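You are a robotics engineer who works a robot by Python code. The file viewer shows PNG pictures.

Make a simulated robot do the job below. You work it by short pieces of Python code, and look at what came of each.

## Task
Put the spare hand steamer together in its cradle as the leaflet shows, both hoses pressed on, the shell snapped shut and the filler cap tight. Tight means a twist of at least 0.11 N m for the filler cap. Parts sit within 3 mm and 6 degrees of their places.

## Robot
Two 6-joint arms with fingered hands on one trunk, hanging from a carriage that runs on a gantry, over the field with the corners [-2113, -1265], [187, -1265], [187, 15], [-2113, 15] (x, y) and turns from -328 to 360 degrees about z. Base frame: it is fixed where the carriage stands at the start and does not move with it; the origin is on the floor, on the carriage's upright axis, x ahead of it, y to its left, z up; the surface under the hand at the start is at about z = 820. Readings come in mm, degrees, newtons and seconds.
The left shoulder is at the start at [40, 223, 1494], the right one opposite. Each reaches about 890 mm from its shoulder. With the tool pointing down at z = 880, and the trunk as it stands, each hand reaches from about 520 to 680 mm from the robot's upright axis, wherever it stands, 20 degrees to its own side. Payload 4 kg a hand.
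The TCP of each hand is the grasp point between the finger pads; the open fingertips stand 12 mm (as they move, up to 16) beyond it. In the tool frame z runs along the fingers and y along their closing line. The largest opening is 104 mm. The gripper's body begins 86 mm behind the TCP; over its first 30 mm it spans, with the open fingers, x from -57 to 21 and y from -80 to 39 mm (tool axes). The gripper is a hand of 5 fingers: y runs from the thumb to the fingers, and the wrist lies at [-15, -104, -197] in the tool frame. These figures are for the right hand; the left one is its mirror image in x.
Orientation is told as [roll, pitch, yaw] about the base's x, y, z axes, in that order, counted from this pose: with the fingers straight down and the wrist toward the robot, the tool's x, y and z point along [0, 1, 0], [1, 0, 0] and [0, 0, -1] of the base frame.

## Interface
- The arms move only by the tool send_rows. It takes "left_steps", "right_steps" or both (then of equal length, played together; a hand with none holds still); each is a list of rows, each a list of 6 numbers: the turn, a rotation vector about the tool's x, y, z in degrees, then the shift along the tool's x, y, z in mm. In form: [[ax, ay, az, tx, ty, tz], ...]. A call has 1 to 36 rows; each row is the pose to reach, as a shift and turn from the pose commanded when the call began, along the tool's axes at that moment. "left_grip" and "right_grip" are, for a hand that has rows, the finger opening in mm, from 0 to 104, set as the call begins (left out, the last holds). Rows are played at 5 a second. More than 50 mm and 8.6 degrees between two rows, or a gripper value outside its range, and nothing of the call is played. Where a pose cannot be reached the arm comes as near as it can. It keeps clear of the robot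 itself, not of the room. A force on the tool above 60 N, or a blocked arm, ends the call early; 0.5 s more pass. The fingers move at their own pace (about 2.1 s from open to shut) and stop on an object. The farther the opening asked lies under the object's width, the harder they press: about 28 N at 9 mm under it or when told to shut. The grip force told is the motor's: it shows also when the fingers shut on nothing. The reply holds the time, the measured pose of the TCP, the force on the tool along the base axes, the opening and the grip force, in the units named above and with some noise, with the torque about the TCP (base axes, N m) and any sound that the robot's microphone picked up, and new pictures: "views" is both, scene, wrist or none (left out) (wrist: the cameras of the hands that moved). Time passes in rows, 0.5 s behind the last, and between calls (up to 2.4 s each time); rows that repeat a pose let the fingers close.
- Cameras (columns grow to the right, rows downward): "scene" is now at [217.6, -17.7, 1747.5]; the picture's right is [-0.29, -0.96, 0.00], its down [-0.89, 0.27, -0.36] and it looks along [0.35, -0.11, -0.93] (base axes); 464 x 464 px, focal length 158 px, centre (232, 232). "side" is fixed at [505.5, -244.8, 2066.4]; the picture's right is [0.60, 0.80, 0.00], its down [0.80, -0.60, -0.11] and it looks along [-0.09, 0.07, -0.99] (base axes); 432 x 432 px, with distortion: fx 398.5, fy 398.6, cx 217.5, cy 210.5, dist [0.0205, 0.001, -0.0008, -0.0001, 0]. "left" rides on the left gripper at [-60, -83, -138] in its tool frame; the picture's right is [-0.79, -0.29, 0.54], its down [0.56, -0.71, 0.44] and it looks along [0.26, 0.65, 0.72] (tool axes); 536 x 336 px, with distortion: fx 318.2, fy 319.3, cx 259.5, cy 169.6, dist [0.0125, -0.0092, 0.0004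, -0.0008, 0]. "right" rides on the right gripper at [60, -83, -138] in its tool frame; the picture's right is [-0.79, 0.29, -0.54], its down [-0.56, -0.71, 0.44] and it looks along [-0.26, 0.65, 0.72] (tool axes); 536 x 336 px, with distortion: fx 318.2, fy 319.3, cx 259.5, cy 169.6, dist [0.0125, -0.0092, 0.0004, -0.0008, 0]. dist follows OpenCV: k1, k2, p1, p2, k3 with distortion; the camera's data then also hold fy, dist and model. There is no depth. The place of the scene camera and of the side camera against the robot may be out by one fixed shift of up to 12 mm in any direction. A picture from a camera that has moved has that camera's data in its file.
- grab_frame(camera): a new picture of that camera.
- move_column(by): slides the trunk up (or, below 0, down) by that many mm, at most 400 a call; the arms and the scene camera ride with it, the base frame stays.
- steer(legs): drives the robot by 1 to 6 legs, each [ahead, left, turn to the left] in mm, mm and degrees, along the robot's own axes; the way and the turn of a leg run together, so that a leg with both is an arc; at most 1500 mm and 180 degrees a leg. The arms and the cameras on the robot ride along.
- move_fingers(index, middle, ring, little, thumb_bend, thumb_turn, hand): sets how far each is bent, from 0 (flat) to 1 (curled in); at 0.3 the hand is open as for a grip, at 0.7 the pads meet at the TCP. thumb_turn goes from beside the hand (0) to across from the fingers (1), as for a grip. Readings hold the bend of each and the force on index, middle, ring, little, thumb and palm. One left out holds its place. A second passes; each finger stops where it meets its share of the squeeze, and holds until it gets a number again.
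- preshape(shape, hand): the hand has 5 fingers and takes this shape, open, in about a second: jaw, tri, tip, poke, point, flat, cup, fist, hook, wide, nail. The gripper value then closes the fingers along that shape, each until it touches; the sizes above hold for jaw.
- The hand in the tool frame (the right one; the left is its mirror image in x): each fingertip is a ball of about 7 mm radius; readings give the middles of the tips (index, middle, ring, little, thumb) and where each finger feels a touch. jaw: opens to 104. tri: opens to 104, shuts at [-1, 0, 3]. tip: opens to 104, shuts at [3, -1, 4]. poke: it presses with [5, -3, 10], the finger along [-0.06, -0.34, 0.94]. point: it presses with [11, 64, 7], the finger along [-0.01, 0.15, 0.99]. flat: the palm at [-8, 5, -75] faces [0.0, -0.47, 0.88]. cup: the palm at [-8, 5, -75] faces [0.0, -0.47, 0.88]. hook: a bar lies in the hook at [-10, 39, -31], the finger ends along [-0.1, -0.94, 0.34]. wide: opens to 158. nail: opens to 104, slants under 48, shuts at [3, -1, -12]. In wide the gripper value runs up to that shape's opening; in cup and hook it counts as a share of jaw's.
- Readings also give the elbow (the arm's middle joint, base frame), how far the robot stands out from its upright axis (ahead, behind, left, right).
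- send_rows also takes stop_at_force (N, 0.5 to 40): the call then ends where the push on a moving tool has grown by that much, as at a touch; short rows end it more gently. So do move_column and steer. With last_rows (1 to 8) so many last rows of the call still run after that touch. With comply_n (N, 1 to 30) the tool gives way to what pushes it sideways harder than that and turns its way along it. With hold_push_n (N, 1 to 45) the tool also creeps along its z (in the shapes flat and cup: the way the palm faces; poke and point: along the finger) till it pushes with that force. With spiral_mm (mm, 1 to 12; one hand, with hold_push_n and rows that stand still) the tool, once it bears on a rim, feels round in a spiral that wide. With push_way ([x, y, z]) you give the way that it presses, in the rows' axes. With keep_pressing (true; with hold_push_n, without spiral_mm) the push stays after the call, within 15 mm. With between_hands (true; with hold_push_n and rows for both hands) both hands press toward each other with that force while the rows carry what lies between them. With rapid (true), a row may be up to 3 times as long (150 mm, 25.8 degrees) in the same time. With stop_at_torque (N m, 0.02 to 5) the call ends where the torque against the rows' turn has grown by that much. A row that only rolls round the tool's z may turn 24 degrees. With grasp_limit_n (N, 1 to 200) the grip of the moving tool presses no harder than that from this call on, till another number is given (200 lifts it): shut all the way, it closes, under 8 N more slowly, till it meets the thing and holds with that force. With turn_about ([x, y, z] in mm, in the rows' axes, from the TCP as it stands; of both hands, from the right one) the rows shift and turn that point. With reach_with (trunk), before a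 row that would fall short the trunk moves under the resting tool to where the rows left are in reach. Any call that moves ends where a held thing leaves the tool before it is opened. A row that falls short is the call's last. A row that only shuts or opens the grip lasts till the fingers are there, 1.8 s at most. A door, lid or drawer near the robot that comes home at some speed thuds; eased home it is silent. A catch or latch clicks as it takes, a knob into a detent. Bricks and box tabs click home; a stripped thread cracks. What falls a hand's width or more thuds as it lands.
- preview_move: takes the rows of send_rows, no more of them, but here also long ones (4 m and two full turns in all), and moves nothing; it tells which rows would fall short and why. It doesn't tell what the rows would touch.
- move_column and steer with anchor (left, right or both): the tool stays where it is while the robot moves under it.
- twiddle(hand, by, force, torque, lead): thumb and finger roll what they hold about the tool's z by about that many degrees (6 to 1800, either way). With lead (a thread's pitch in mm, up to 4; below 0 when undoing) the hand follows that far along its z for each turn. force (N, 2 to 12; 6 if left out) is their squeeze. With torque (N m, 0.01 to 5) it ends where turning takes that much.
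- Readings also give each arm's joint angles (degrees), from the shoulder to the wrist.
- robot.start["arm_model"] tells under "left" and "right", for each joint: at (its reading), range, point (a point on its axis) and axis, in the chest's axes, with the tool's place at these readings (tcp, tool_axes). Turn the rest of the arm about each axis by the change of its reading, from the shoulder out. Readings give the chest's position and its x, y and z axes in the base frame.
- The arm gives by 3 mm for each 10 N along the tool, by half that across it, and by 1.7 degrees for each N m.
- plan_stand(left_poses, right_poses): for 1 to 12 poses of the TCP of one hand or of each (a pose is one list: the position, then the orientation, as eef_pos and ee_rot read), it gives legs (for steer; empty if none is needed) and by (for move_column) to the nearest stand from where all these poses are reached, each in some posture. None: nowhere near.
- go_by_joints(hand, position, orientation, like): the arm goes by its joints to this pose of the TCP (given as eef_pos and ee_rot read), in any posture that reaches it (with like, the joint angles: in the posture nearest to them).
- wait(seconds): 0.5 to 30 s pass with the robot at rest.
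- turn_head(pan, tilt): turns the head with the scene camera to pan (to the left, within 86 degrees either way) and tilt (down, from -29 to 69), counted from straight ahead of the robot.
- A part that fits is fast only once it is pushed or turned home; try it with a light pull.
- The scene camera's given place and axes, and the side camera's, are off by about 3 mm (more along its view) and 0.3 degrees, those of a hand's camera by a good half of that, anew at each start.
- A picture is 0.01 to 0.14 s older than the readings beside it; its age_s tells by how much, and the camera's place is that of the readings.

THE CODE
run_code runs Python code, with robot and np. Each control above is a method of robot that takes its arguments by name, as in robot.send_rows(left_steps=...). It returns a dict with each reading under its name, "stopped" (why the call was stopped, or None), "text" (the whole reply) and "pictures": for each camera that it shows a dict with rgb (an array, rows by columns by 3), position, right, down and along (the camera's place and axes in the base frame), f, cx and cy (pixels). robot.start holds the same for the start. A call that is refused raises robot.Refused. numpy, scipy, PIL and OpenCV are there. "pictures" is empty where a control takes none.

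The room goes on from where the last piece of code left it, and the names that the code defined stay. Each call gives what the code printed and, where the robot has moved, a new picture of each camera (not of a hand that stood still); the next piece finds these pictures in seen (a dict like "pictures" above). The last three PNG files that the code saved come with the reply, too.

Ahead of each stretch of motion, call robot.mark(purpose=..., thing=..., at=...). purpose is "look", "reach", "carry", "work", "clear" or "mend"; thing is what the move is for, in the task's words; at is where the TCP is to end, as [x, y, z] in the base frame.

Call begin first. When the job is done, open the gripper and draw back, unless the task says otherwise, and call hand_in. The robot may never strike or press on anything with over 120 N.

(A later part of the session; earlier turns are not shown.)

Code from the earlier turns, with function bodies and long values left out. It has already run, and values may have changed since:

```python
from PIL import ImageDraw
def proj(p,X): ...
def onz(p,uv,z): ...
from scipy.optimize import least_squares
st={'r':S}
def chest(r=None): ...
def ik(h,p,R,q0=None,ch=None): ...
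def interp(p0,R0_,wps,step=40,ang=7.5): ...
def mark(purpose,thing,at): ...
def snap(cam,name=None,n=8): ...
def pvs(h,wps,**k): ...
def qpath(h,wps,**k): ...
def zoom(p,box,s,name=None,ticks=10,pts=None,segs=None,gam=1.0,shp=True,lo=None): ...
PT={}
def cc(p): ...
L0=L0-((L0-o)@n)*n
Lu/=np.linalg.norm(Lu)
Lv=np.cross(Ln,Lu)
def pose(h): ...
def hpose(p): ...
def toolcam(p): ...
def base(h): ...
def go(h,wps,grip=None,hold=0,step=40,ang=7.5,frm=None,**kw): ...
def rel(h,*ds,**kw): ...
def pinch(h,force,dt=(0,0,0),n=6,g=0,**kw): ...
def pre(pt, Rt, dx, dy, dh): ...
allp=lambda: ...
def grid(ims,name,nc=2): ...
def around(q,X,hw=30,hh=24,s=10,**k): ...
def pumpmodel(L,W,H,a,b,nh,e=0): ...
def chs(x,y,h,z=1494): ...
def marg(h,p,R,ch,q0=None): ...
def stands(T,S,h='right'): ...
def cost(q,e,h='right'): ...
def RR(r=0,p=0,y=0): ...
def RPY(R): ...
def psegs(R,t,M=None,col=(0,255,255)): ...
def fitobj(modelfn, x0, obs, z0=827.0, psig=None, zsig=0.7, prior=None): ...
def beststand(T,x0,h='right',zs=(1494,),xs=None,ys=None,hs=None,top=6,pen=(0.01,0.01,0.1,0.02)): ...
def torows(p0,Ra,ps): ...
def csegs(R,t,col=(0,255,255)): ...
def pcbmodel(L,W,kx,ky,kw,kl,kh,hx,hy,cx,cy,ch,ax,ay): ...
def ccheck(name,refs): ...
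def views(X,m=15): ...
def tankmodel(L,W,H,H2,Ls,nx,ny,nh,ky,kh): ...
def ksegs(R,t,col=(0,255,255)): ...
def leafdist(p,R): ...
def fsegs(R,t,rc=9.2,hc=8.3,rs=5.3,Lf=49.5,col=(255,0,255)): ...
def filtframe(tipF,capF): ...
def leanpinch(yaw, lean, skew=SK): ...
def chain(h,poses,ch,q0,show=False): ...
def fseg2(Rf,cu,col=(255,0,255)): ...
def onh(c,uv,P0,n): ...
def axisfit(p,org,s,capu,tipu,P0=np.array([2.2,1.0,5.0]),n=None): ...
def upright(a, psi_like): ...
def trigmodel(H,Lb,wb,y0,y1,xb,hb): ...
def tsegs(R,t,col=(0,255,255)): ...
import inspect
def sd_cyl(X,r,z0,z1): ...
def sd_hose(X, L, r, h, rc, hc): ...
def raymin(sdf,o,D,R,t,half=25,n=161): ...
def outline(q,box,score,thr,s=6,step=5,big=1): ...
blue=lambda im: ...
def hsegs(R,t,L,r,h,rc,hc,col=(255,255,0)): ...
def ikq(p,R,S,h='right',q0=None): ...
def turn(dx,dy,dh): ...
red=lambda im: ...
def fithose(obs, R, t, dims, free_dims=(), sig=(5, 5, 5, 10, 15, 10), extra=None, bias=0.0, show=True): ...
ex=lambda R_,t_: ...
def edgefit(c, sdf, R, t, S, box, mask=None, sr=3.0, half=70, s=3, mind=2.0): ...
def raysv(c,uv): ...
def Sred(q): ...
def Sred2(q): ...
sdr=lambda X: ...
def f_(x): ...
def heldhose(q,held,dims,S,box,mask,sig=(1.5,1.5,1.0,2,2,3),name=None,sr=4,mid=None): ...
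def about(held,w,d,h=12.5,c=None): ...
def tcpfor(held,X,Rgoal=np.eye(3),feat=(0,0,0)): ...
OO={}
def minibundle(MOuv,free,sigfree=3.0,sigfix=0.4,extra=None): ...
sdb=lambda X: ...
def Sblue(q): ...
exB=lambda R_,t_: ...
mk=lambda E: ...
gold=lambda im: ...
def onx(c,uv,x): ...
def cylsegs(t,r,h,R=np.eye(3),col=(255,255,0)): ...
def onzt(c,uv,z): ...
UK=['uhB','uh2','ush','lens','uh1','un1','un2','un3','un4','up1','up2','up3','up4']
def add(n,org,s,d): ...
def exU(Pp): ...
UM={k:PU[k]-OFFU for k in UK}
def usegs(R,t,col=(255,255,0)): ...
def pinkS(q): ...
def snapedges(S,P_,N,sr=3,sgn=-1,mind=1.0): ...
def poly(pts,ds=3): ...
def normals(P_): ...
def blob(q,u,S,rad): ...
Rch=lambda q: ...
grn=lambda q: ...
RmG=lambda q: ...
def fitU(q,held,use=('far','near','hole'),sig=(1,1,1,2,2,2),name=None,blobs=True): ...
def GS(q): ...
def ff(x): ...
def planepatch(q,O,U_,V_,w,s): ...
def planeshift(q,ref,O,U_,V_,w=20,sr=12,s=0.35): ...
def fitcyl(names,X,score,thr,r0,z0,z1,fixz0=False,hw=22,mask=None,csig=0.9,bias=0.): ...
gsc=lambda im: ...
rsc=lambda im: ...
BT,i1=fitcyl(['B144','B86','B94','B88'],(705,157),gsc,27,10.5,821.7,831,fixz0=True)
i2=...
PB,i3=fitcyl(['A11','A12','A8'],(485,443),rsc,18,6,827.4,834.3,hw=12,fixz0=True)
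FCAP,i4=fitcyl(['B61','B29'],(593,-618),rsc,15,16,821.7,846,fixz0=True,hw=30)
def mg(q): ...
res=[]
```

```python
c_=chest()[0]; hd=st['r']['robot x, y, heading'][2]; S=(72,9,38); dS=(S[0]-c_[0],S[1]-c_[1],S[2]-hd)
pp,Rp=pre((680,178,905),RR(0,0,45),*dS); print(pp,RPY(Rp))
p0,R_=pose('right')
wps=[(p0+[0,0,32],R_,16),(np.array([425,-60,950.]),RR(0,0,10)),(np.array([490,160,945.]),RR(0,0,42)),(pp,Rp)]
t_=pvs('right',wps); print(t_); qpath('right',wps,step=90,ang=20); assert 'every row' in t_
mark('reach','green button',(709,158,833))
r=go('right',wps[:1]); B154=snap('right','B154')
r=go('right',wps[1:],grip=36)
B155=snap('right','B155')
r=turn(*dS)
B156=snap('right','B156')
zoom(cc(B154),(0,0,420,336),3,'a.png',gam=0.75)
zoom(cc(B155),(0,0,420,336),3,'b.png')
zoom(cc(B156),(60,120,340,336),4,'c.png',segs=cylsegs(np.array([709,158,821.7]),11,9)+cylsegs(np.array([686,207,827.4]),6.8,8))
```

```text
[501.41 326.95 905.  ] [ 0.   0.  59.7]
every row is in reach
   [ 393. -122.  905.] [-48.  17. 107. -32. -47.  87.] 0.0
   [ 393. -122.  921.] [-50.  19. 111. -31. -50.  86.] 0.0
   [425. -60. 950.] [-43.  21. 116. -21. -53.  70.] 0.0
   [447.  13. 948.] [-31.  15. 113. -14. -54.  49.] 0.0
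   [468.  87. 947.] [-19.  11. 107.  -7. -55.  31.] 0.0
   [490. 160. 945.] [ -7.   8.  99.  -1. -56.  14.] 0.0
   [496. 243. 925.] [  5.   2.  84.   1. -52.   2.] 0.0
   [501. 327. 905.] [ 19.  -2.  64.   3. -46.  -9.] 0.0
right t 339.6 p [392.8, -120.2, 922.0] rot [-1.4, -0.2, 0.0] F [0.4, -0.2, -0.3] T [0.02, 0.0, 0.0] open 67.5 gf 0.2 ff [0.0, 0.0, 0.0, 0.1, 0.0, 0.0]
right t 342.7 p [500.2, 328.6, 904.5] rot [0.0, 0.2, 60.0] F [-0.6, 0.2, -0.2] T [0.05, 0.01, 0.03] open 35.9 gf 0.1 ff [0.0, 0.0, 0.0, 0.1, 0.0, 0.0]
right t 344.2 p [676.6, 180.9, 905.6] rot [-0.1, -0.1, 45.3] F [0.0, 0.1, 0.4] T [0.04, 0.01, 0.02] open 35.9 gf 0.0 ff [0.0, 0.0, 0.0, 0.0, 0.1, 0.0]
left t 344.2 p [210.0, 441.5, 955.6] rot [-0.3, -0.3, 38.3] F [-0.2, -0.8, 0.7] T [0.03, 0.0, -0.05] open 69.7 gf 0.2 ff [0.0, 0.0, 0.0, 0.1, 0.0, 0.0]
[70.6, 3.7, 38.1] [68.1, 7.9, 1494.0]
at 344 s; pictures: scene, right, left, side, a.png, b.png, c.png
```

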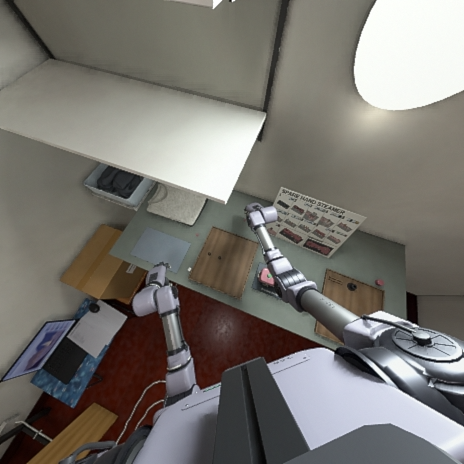

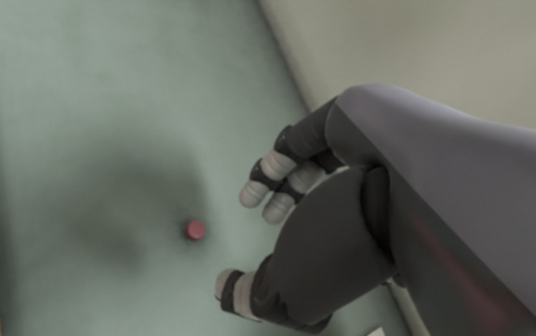

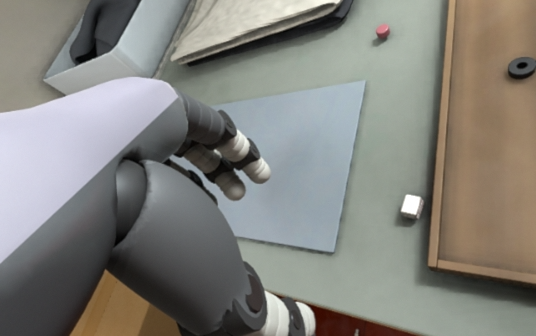

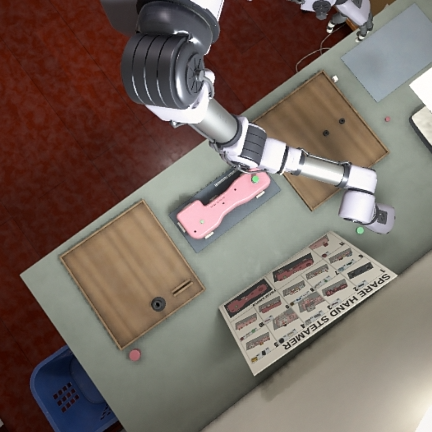

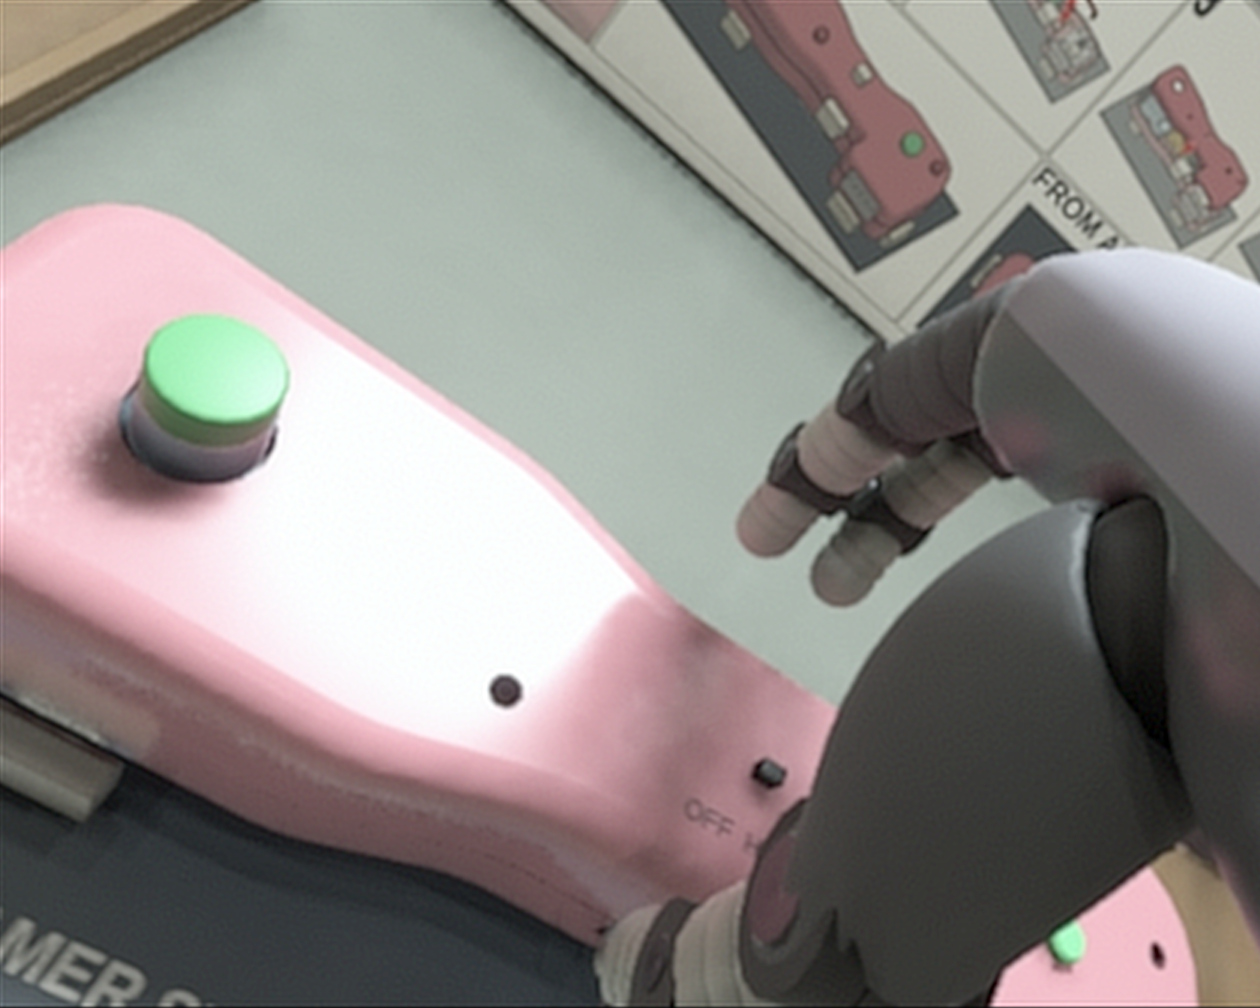

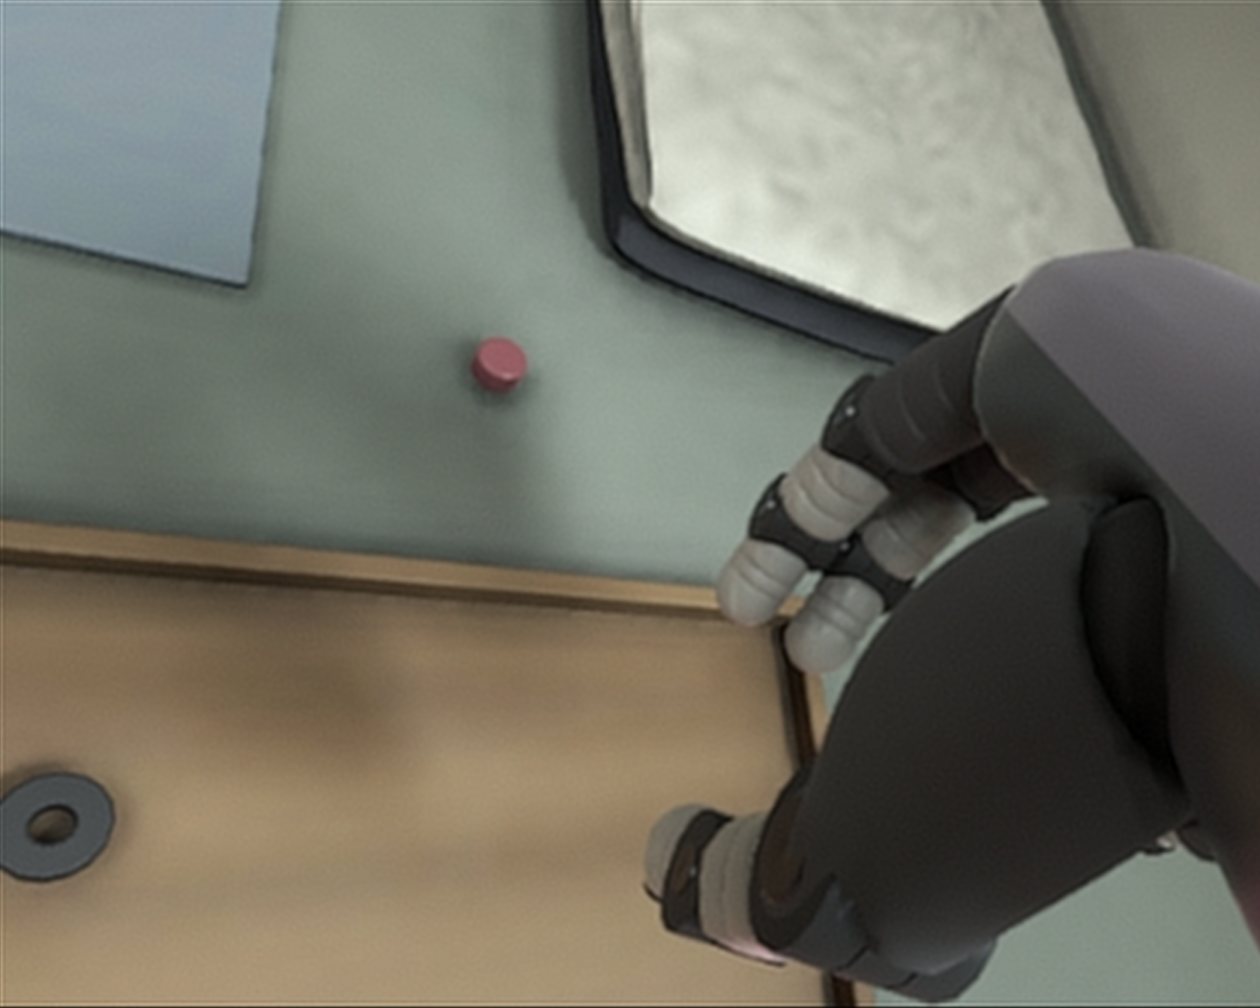

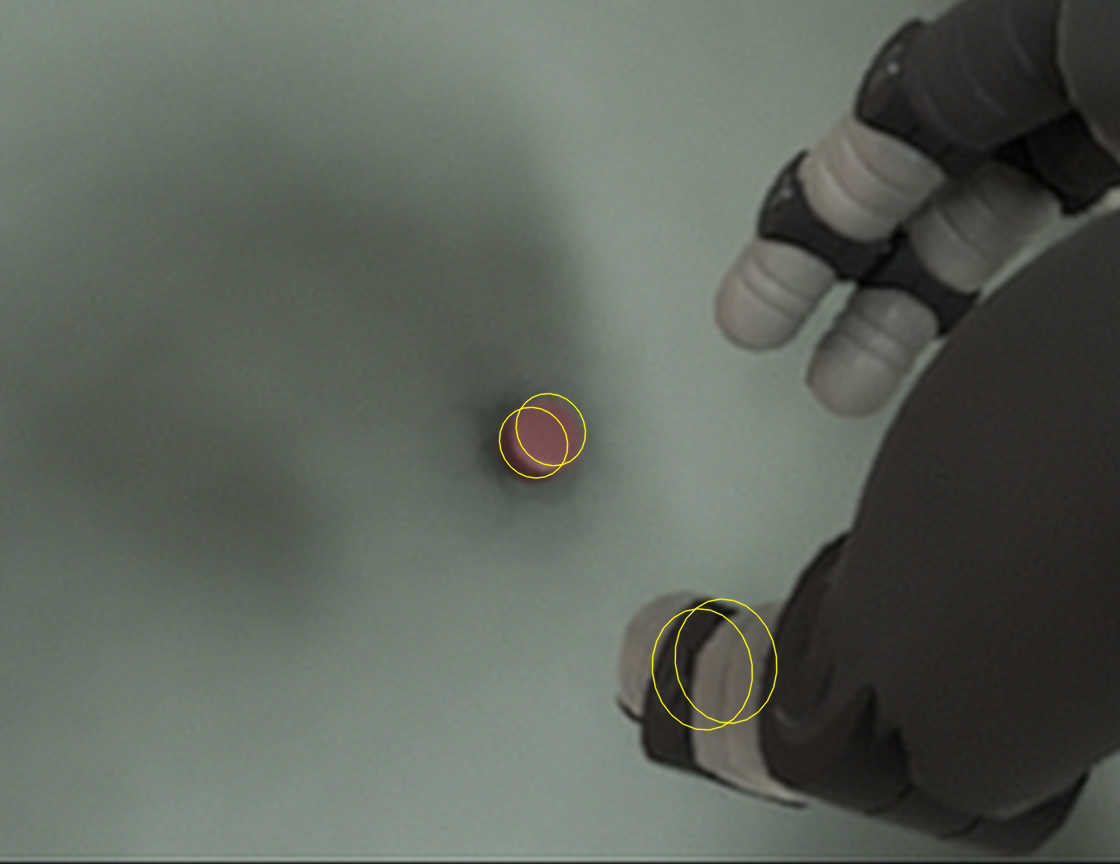

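```python
A21=snap('left','A21',n=12)
Rg=RR(0,0,45); pg=np.array([709.5,158.2,833.3])-Rg@np.array([-1.3,0.3,0]); print(pg,leafdist(pg,Rg))
wps=[(pg+[-3,2,48],Rg,30),(pg+[0,0,20],Rg,20)]
t_=pvs('right',wps); print(t_); assert 'every row' in t_
r=go('right',wps,hold=1)
B157=snap('right','B157')
zoom(cc(B157),(170,170,320,320),6,'c.png',segs=cylsegs(np.array([709.5,158.2,821.7]),11,9)); print(hpose(B157)[0],r['right_fingertips'])
```

```text
[708.37 158.91 833.3 ] [97, 103, 105, 100, 78, -11, 74, 95, 60]
every row is in reach
right t 345.4 p [708.9, 157.7, 851.4] rot [-0.1, 0.1, 44.8] F [-0.1, 0.8, -0.1] T [0.0, 0.05, -0.01] open 35.9 gf 0.1 ff [0.0, 0.0, 0.0, 0.0, 0.0, 0.0]
[708.59 158.88 852.79] [[8.6, 25.5, 3.5], [-10.0, 24.6, 3.5], [-26.0, -7.2, -55.1], [-41.8, -9.6, -62.4], [-0.9, -26.1, 1.5]]
at 345 s; pictures: scene, right, side, c.png
```

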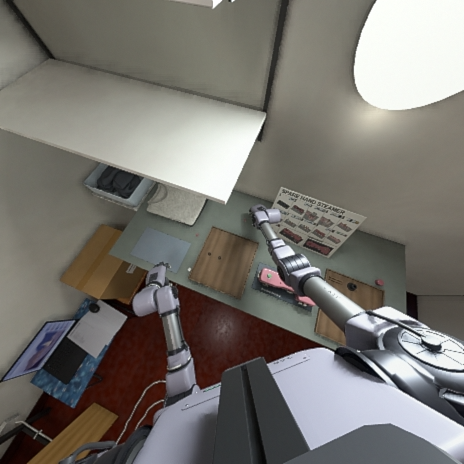

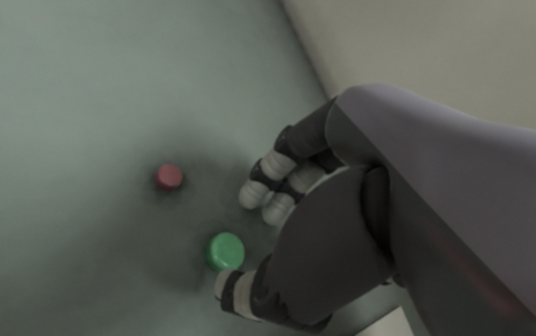

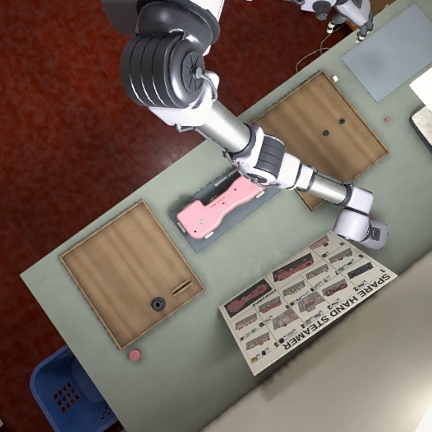

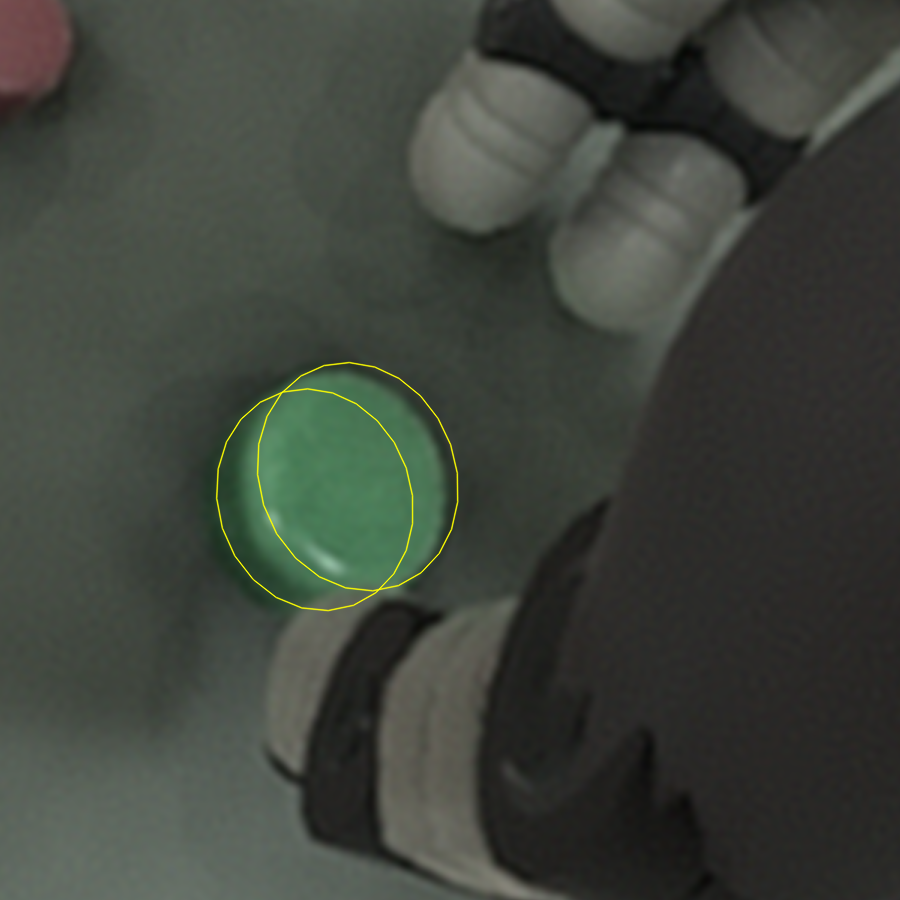

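```python
def palmclear(p,R):
    # leaflet's left edge and face against a slab model of the palm
    v=np.arange(0,300,3.); out=[]
    for u in (0,15,30,50):
        X=(L0+u*Lu+v[:,None]*Lv-p)@R
        a=np.maximum(-58-X[:,0],X[:,0]-24); n=(X-[-8,5,-75])@np.array([0,-.47,.88]); b=np.maximum(n,-n-45); l=(X-[-8,5,-75])@np.array([0,.88,.47]); c=np.maximum(l-35,-l-140)
        out.append(np.linalg.norm(np.maximum(np.c_[a,b,c],0),axis=1).min())
    return round(min(out),1)
c=cc(B157); Xb=onz(c,np.array([170,170])+np.array([344,480])/6,830.2); t9,R9=hpose(B157); print(Xb,'now',palmclear(t9,R9))
for yw in (45,30,25,20,15,10):
    Rg=RR(0,0,yw); pg=np.r_[Xb[:2],833.]-Rg@np.array([-1.3,0.3,0]); print(yw,palmclear(pg,Rg),ik('right',pg,Rg)[0].round(),pvs('right',[(pg+[0,0,8],Rg),(pg,Rg)])[:80])
```

```text
[707.85 158.11 830.2 ] now 6.1
45 1.2 [ 31.   2.  30.  14. -25. -18.] every row is in reach
30 9.3 [ 30.  -1.  26. -16. -21.  22.] every row is in reach
25 11.6 [ 30.  -1.  24. -27. -20.  36.] every row is in reach
20 13.6 [ 31.  -1.  21. -37. -21.  50.] every row is in reach
15 15.3 [ 32.  -2.  19. -46. -22.  62.] every row is in reach
10 16.8 [ 33.  -2.  15. -53. -23.  74.] every row is in reach
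at 345 s; pictures: scene, side
```

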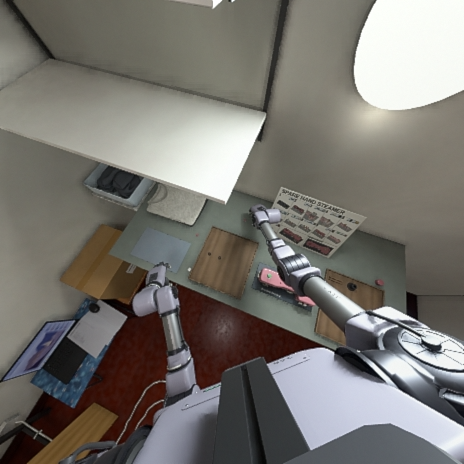

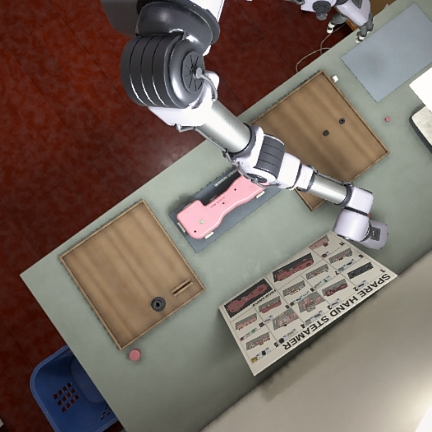

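```python
Rg=RR(0,0,25); p0,R_=base('right'); pg=np.r_[Xb[:2],833.]-Rg@np.array([-1.3,0.3,0])+np.r_[(p0-t9)[:2],0]
r=go('right',[(pg+[0,0,6],Rg)],ang=6,hold=1)
r=rel('right',(0,0,-8),step=2.5,stop_at_force=2)
B158=snap('right','B158'); print(hpose(B158)[0],r['right_fingertips'])
zoom(toolcam(B158),(190,180,310,300),8,'b.png',segs=cylsegs(np.array([-1.3,0.3,2]),11,9),gam=0.7)
```

```text
right t 346.7 p [705.0, 158.8, 837.7] rot [0.0, 0.3, 24.7] F [-0.1, 0.1, 0.3] T [-0.01, -0.01, 0.01] open 35.9 gf 0.1 ff [0.0, 0.0, 0.0, 0.0, 0.0, 0.1]
STOPPED: stopped in row 4 (right hand): the force on the tool changed by as much as was asked; the commanded pose now l
right t 348.3 p [706.3, 160.5, 832.7] rot [0.0, 0.3, 24.8] F [-0.3, -0.2, -0.1] T [0.03, 0.0, 0.02] open 35.9 gf 0.1 ff [0.3, 0.0, 0.0, 0.0, 0.3, 0.0]
[704.91 160.06 832.63] [[8.6, 25.5, 3.5], [-10.0, 24.6, 3.5], [-26.0, -7.2, -55.1], [-41.8, -9.6, -62.4], [-0.9, -26.1, 1.5]]
at 348 s; pictures: scene, right, side, b.png
```

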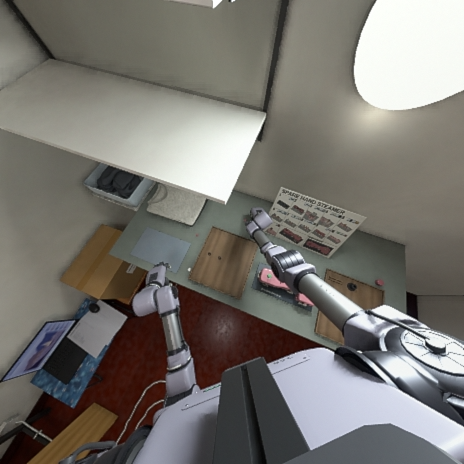

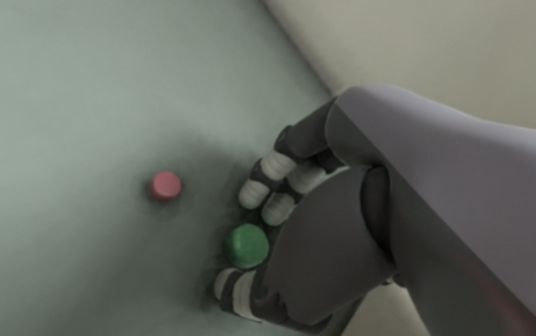

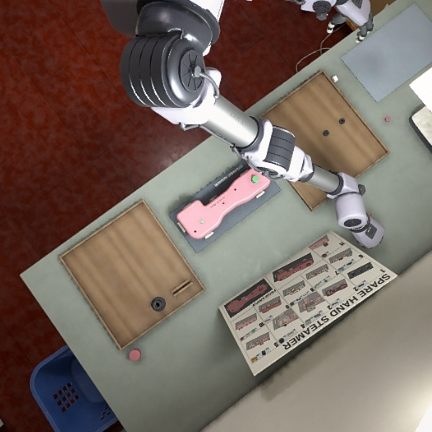

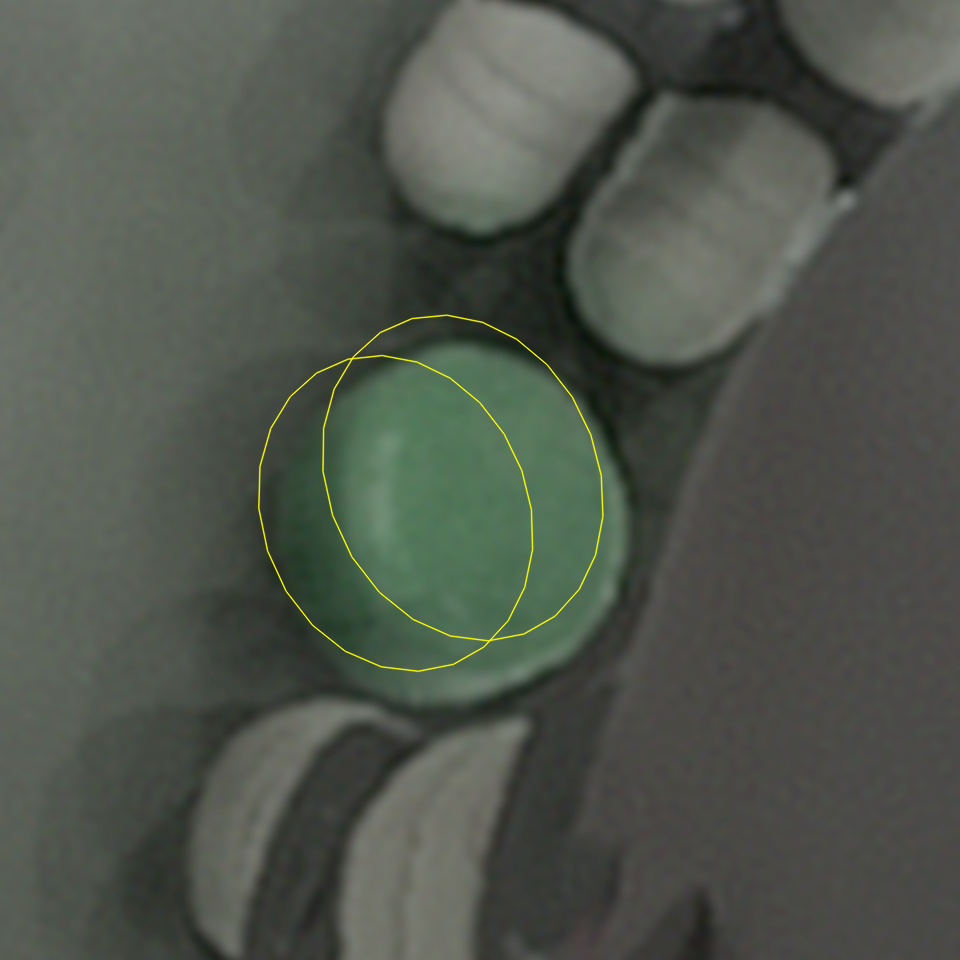

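```python
r=pinch('right',10,dt=(-2.4,-1.0,0.5),n=7); print(r['right_touch'])
B159=snap('right','B159')
zoom(toolcam(B159),(190,180,310,300),8,'b.png',segs=cylsegs(np.array([-1.3,0.3,2]),11,9),gam=0.7)
```

```text
right t 350.1 p [706.6, 159.3, 832.1] rot [0.1, 0.3, 24.8] F [-1.9, 0.1, 3.5] T [-0.04, 0.09, 0.02] open 14.1 gf 10.0 ff [4.4, 5.5, 0.0, 0.1, 13.0, 0.0]
  tips [[6.7, 13.2, 3.3], [-10.6, 12.3, 4.0], [-26.3, -6.5, -58.4], [-42.1, -9.8, -65.2], [-0.5, -16.7, 2.5]]
[[4.5, 8.8, 4.5], [-7.0, 8.1, 3.9], None, None, [1.2, -13.3, 5.8]]
at 350 s; pictures: scene, right, side, b.png
```

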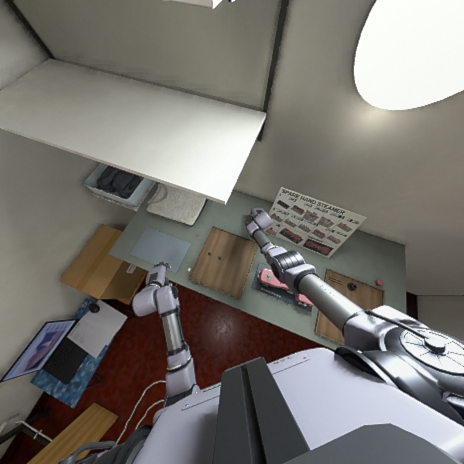

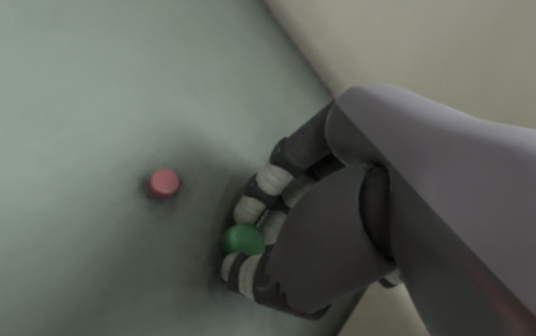

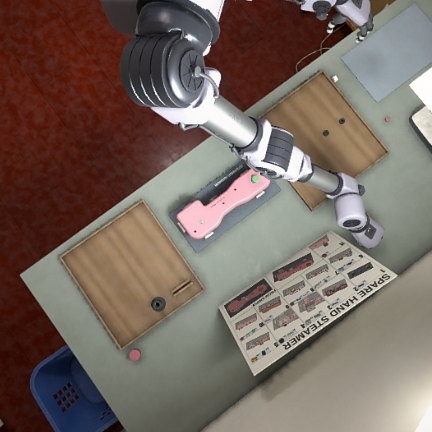

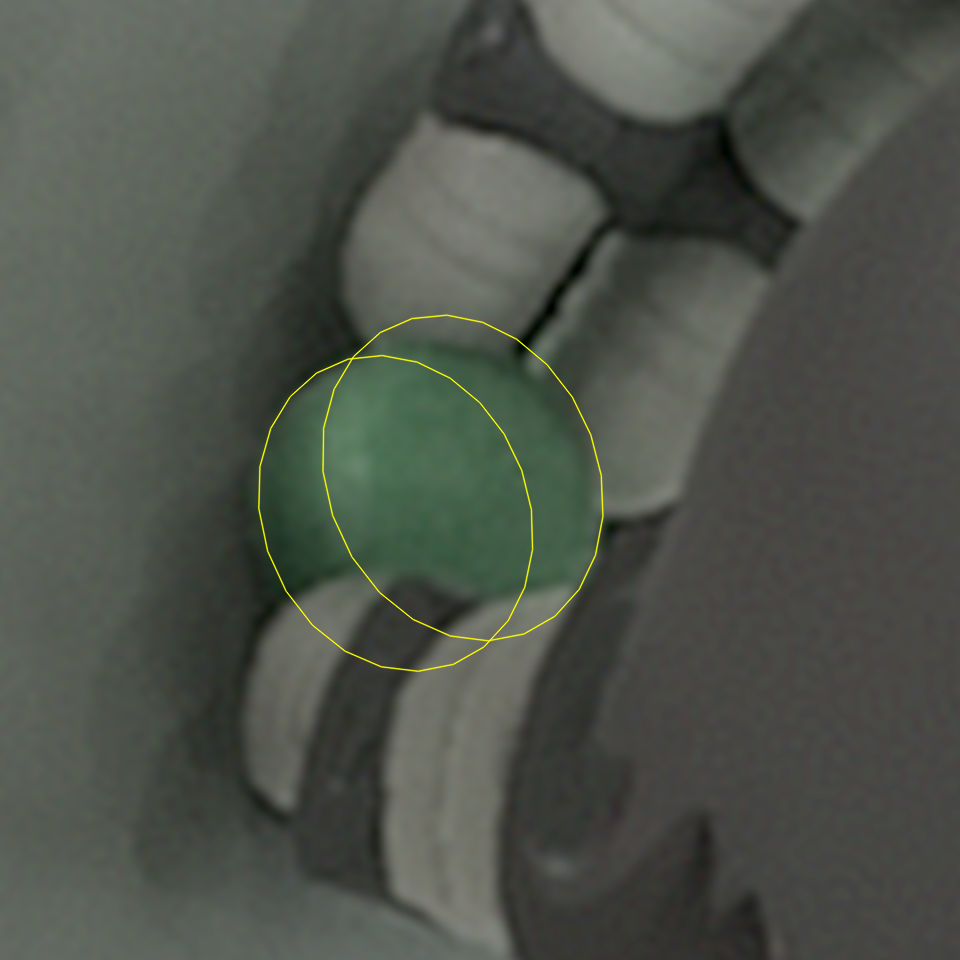

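```python
mark('carry','green button',(398,-221,916))
r=rel('right',(0,0,6),(0,0,16),step=6,hold=2); print(r['right_fingertips'],r['right_touch'])
B160=snap('right','B160',n=16)
zoom(toolcam(B160),(190,180,310,300),8,'b.png',segs=cylsegs(np.array([-1.3,0.3,2]),11,9),gam=0.7)
```

```text
right t 351.2 p [705.8, 157.0, 846.8] rot [0.0, 0.3, 24.8] F [0.3, 0.0, 0.3] T [0.01, 0.02, -0.02] open 14.1 gf 10.0 ff [4.7, 5.7, 0.0, 0.1, 9.6, 0.0]
[[6.7, 13.2, 3.3], [-10.6, 12.3, 4.0], [-27.3, -5.0, -65.0], [-43.5, -7.6, -70.4], [-0.5, -16.7, 2.5]] [[4.6, 9.6, 4.0], [-6.6, 8.3, 4.0], None, None, [1.2, -10.8, 3.0]]
at 351 s; pictures: scene, right, side, b.png
```

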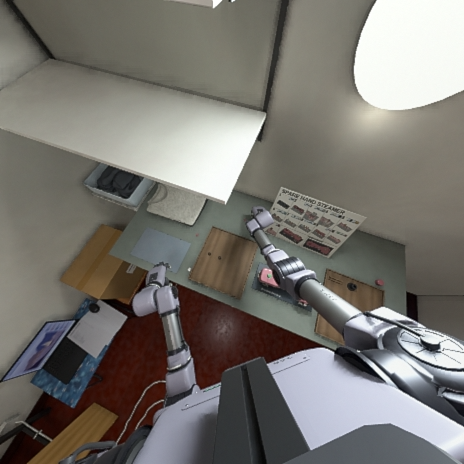

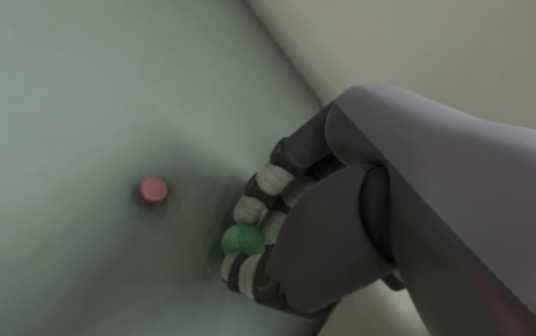

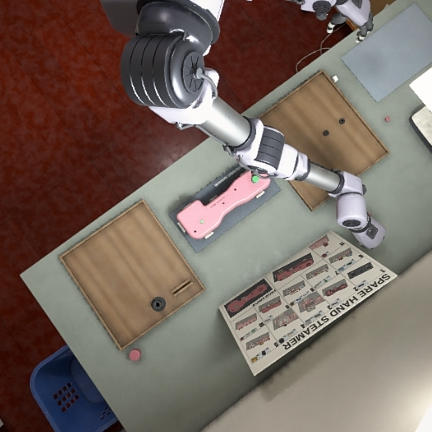

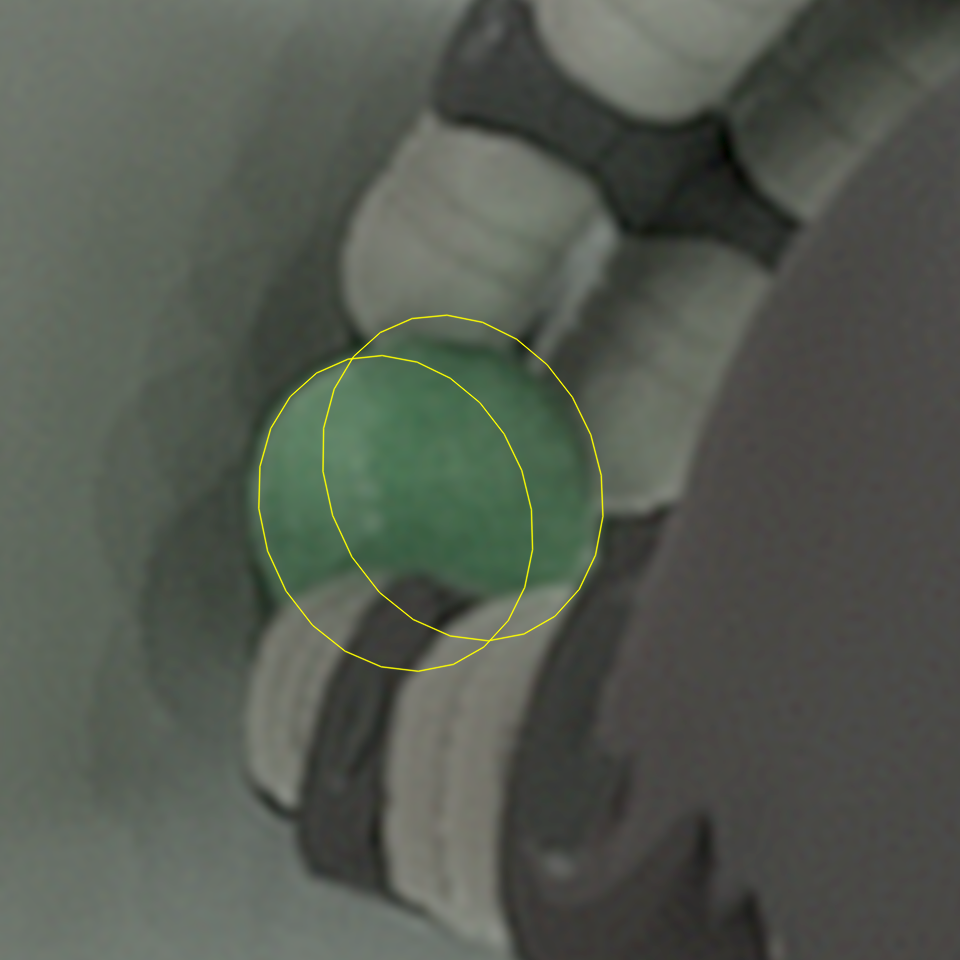

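```python
hG=np.array([-0.7,-0.4,11.0]); SHO=np.array([0.7,0.2,0])
for k in UK: PT['z_'+k]=UM[k]+SHO
Rp_=RR(0,0,-15); pt_=np.r_[PT['z_lens'][:2],915.]-Rp_@hG; print(pt_)
p0,R_=base('right')
wps=[(np.array([692,164,885.]),RR(0,0,25),25),(np.array([600,135,925.]),RR(0,0,22),30),(np.array([480,-70,938.]),RR(0,0,0),32),(np.array([412,-200,938.]),Rp_,30),(pt_,Rp_,16)]
print([palmclear(p_,R__) for p_,R__ in interp(p0,R_,wps,40,7.5)][:12])
t_=pvs('right',wps); print(t_); assert 'every row' in t_
r=go('right',wps,hold=1); print(r['right_touch'])
B161=snap('right','B161',n=12)
tb,Rb=hpose(B161)
zoom(cc(B161),(0,60,420,336),3,'a.png',segs=usegs(np.eye(3),SHO)+cylsegs(tb+Rb@hG,11,9,col=(0,255,255)),gam=0.8)
```

```text
[ 398.89 -220.35  926.  ]
[np.float64(22.8), np.float64(31.5), np.float64(33.6), np.float64(36.9), np.float64(52.6), np.float64(74.7), np.float64(88.4), np.float64(102.7), np.float64(120.3), np.float64(140.6), np.float64(158.6), np.float64(174.5)]
every row is in reach
right t 356.0 p [401.7, -220.6, 923.0] rot [0.1, -0.3, -14.9] F [-0.6, -0.7, 0.2] T [0.03, -0.01, 0.01] open 14.1 gf 9.9 ff [4.6, 6.5, 0.0, 0.0, 10.0, 0.0]
[[4.3, 8.6, 4.4], [-7.8, 6.5, 4.6], None, None, [1.0, -11.1, 3.2]]
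at 356 s; pictures: scene, right, side, a.png
```

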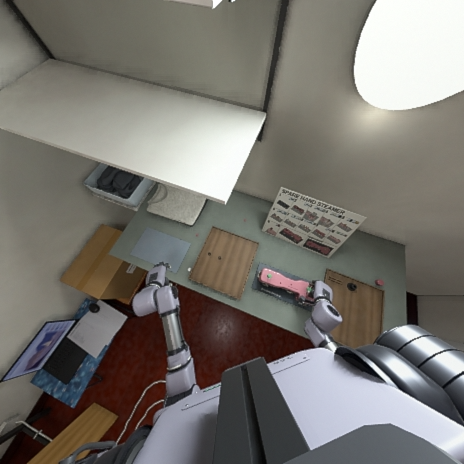

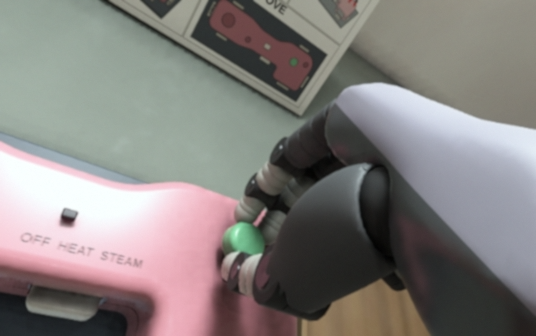

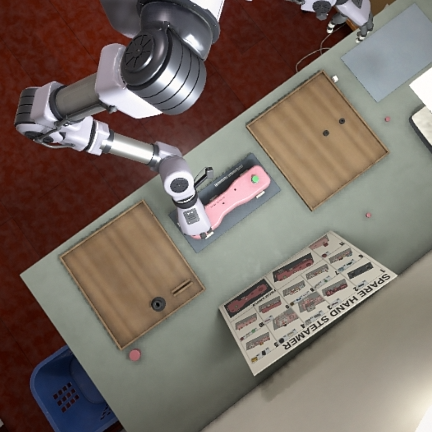

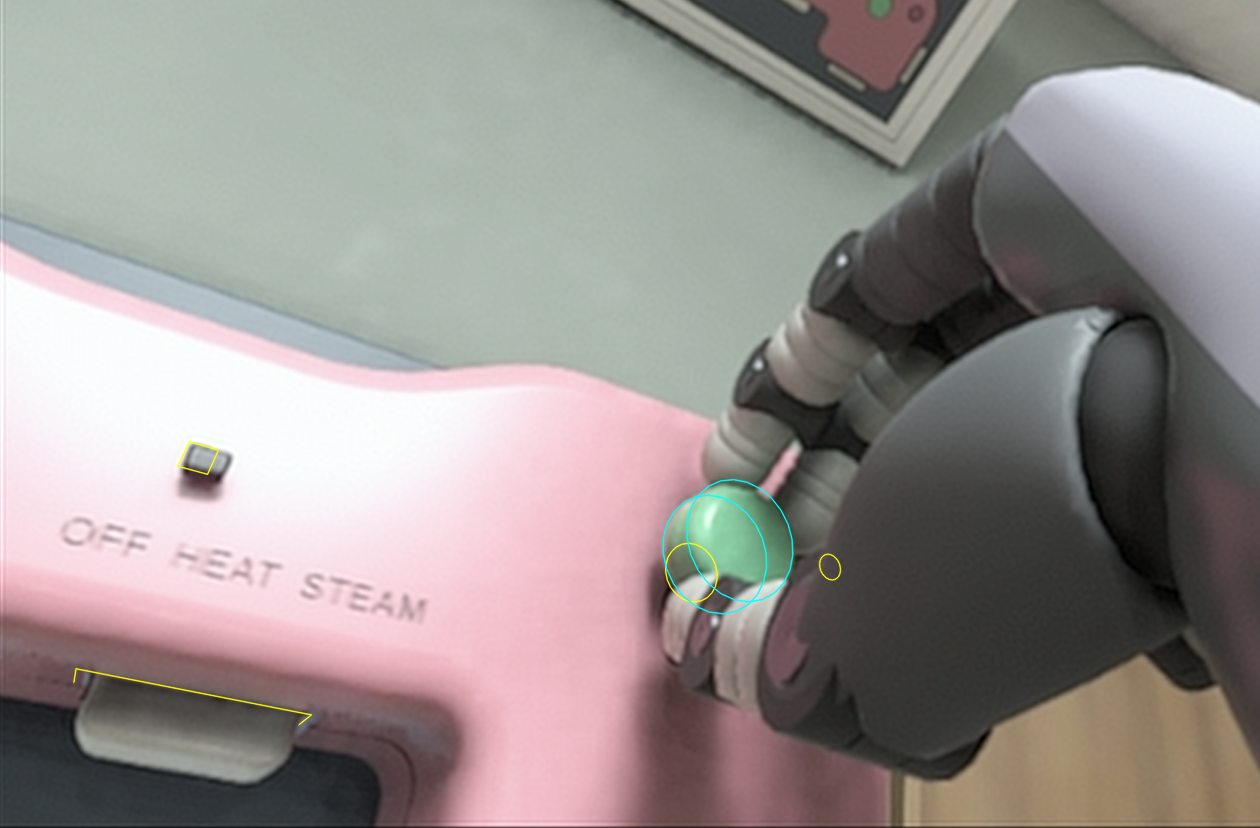

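```python
ims=[]
for k in ['z_ush','z_un2','z_un3']:
    im,org=around(B161,PT[k],14,14,12,pts={k:PT[k]},gam=0.7 if k!='z_ush' else 1.5); ims.append(im); OO['B161',k]=org; print(((proj(cc(B161),PT[k])-org)*12).round())
for n in ['B154','B145']:
    X=PT['z_ush'] if n=='B154' else PT['ush']
    im,org=around(globals()[n],X,14,14,12,pts={n:X},gam=1.2); ims.append(im); OO[n,'z_ush']=org
ims.append(zoom(cc(B161),(95,285,151,336),6,gam=0.6))
grid(ims,'a.png',3)
zoom(cc(B161),(0,230,170,336),8,'b.png',lo=(0,160))
```

```text
[168. 174.]
[170. 165.]
[164. 170.]
at 356 s; pictures: a.png, b.png
```

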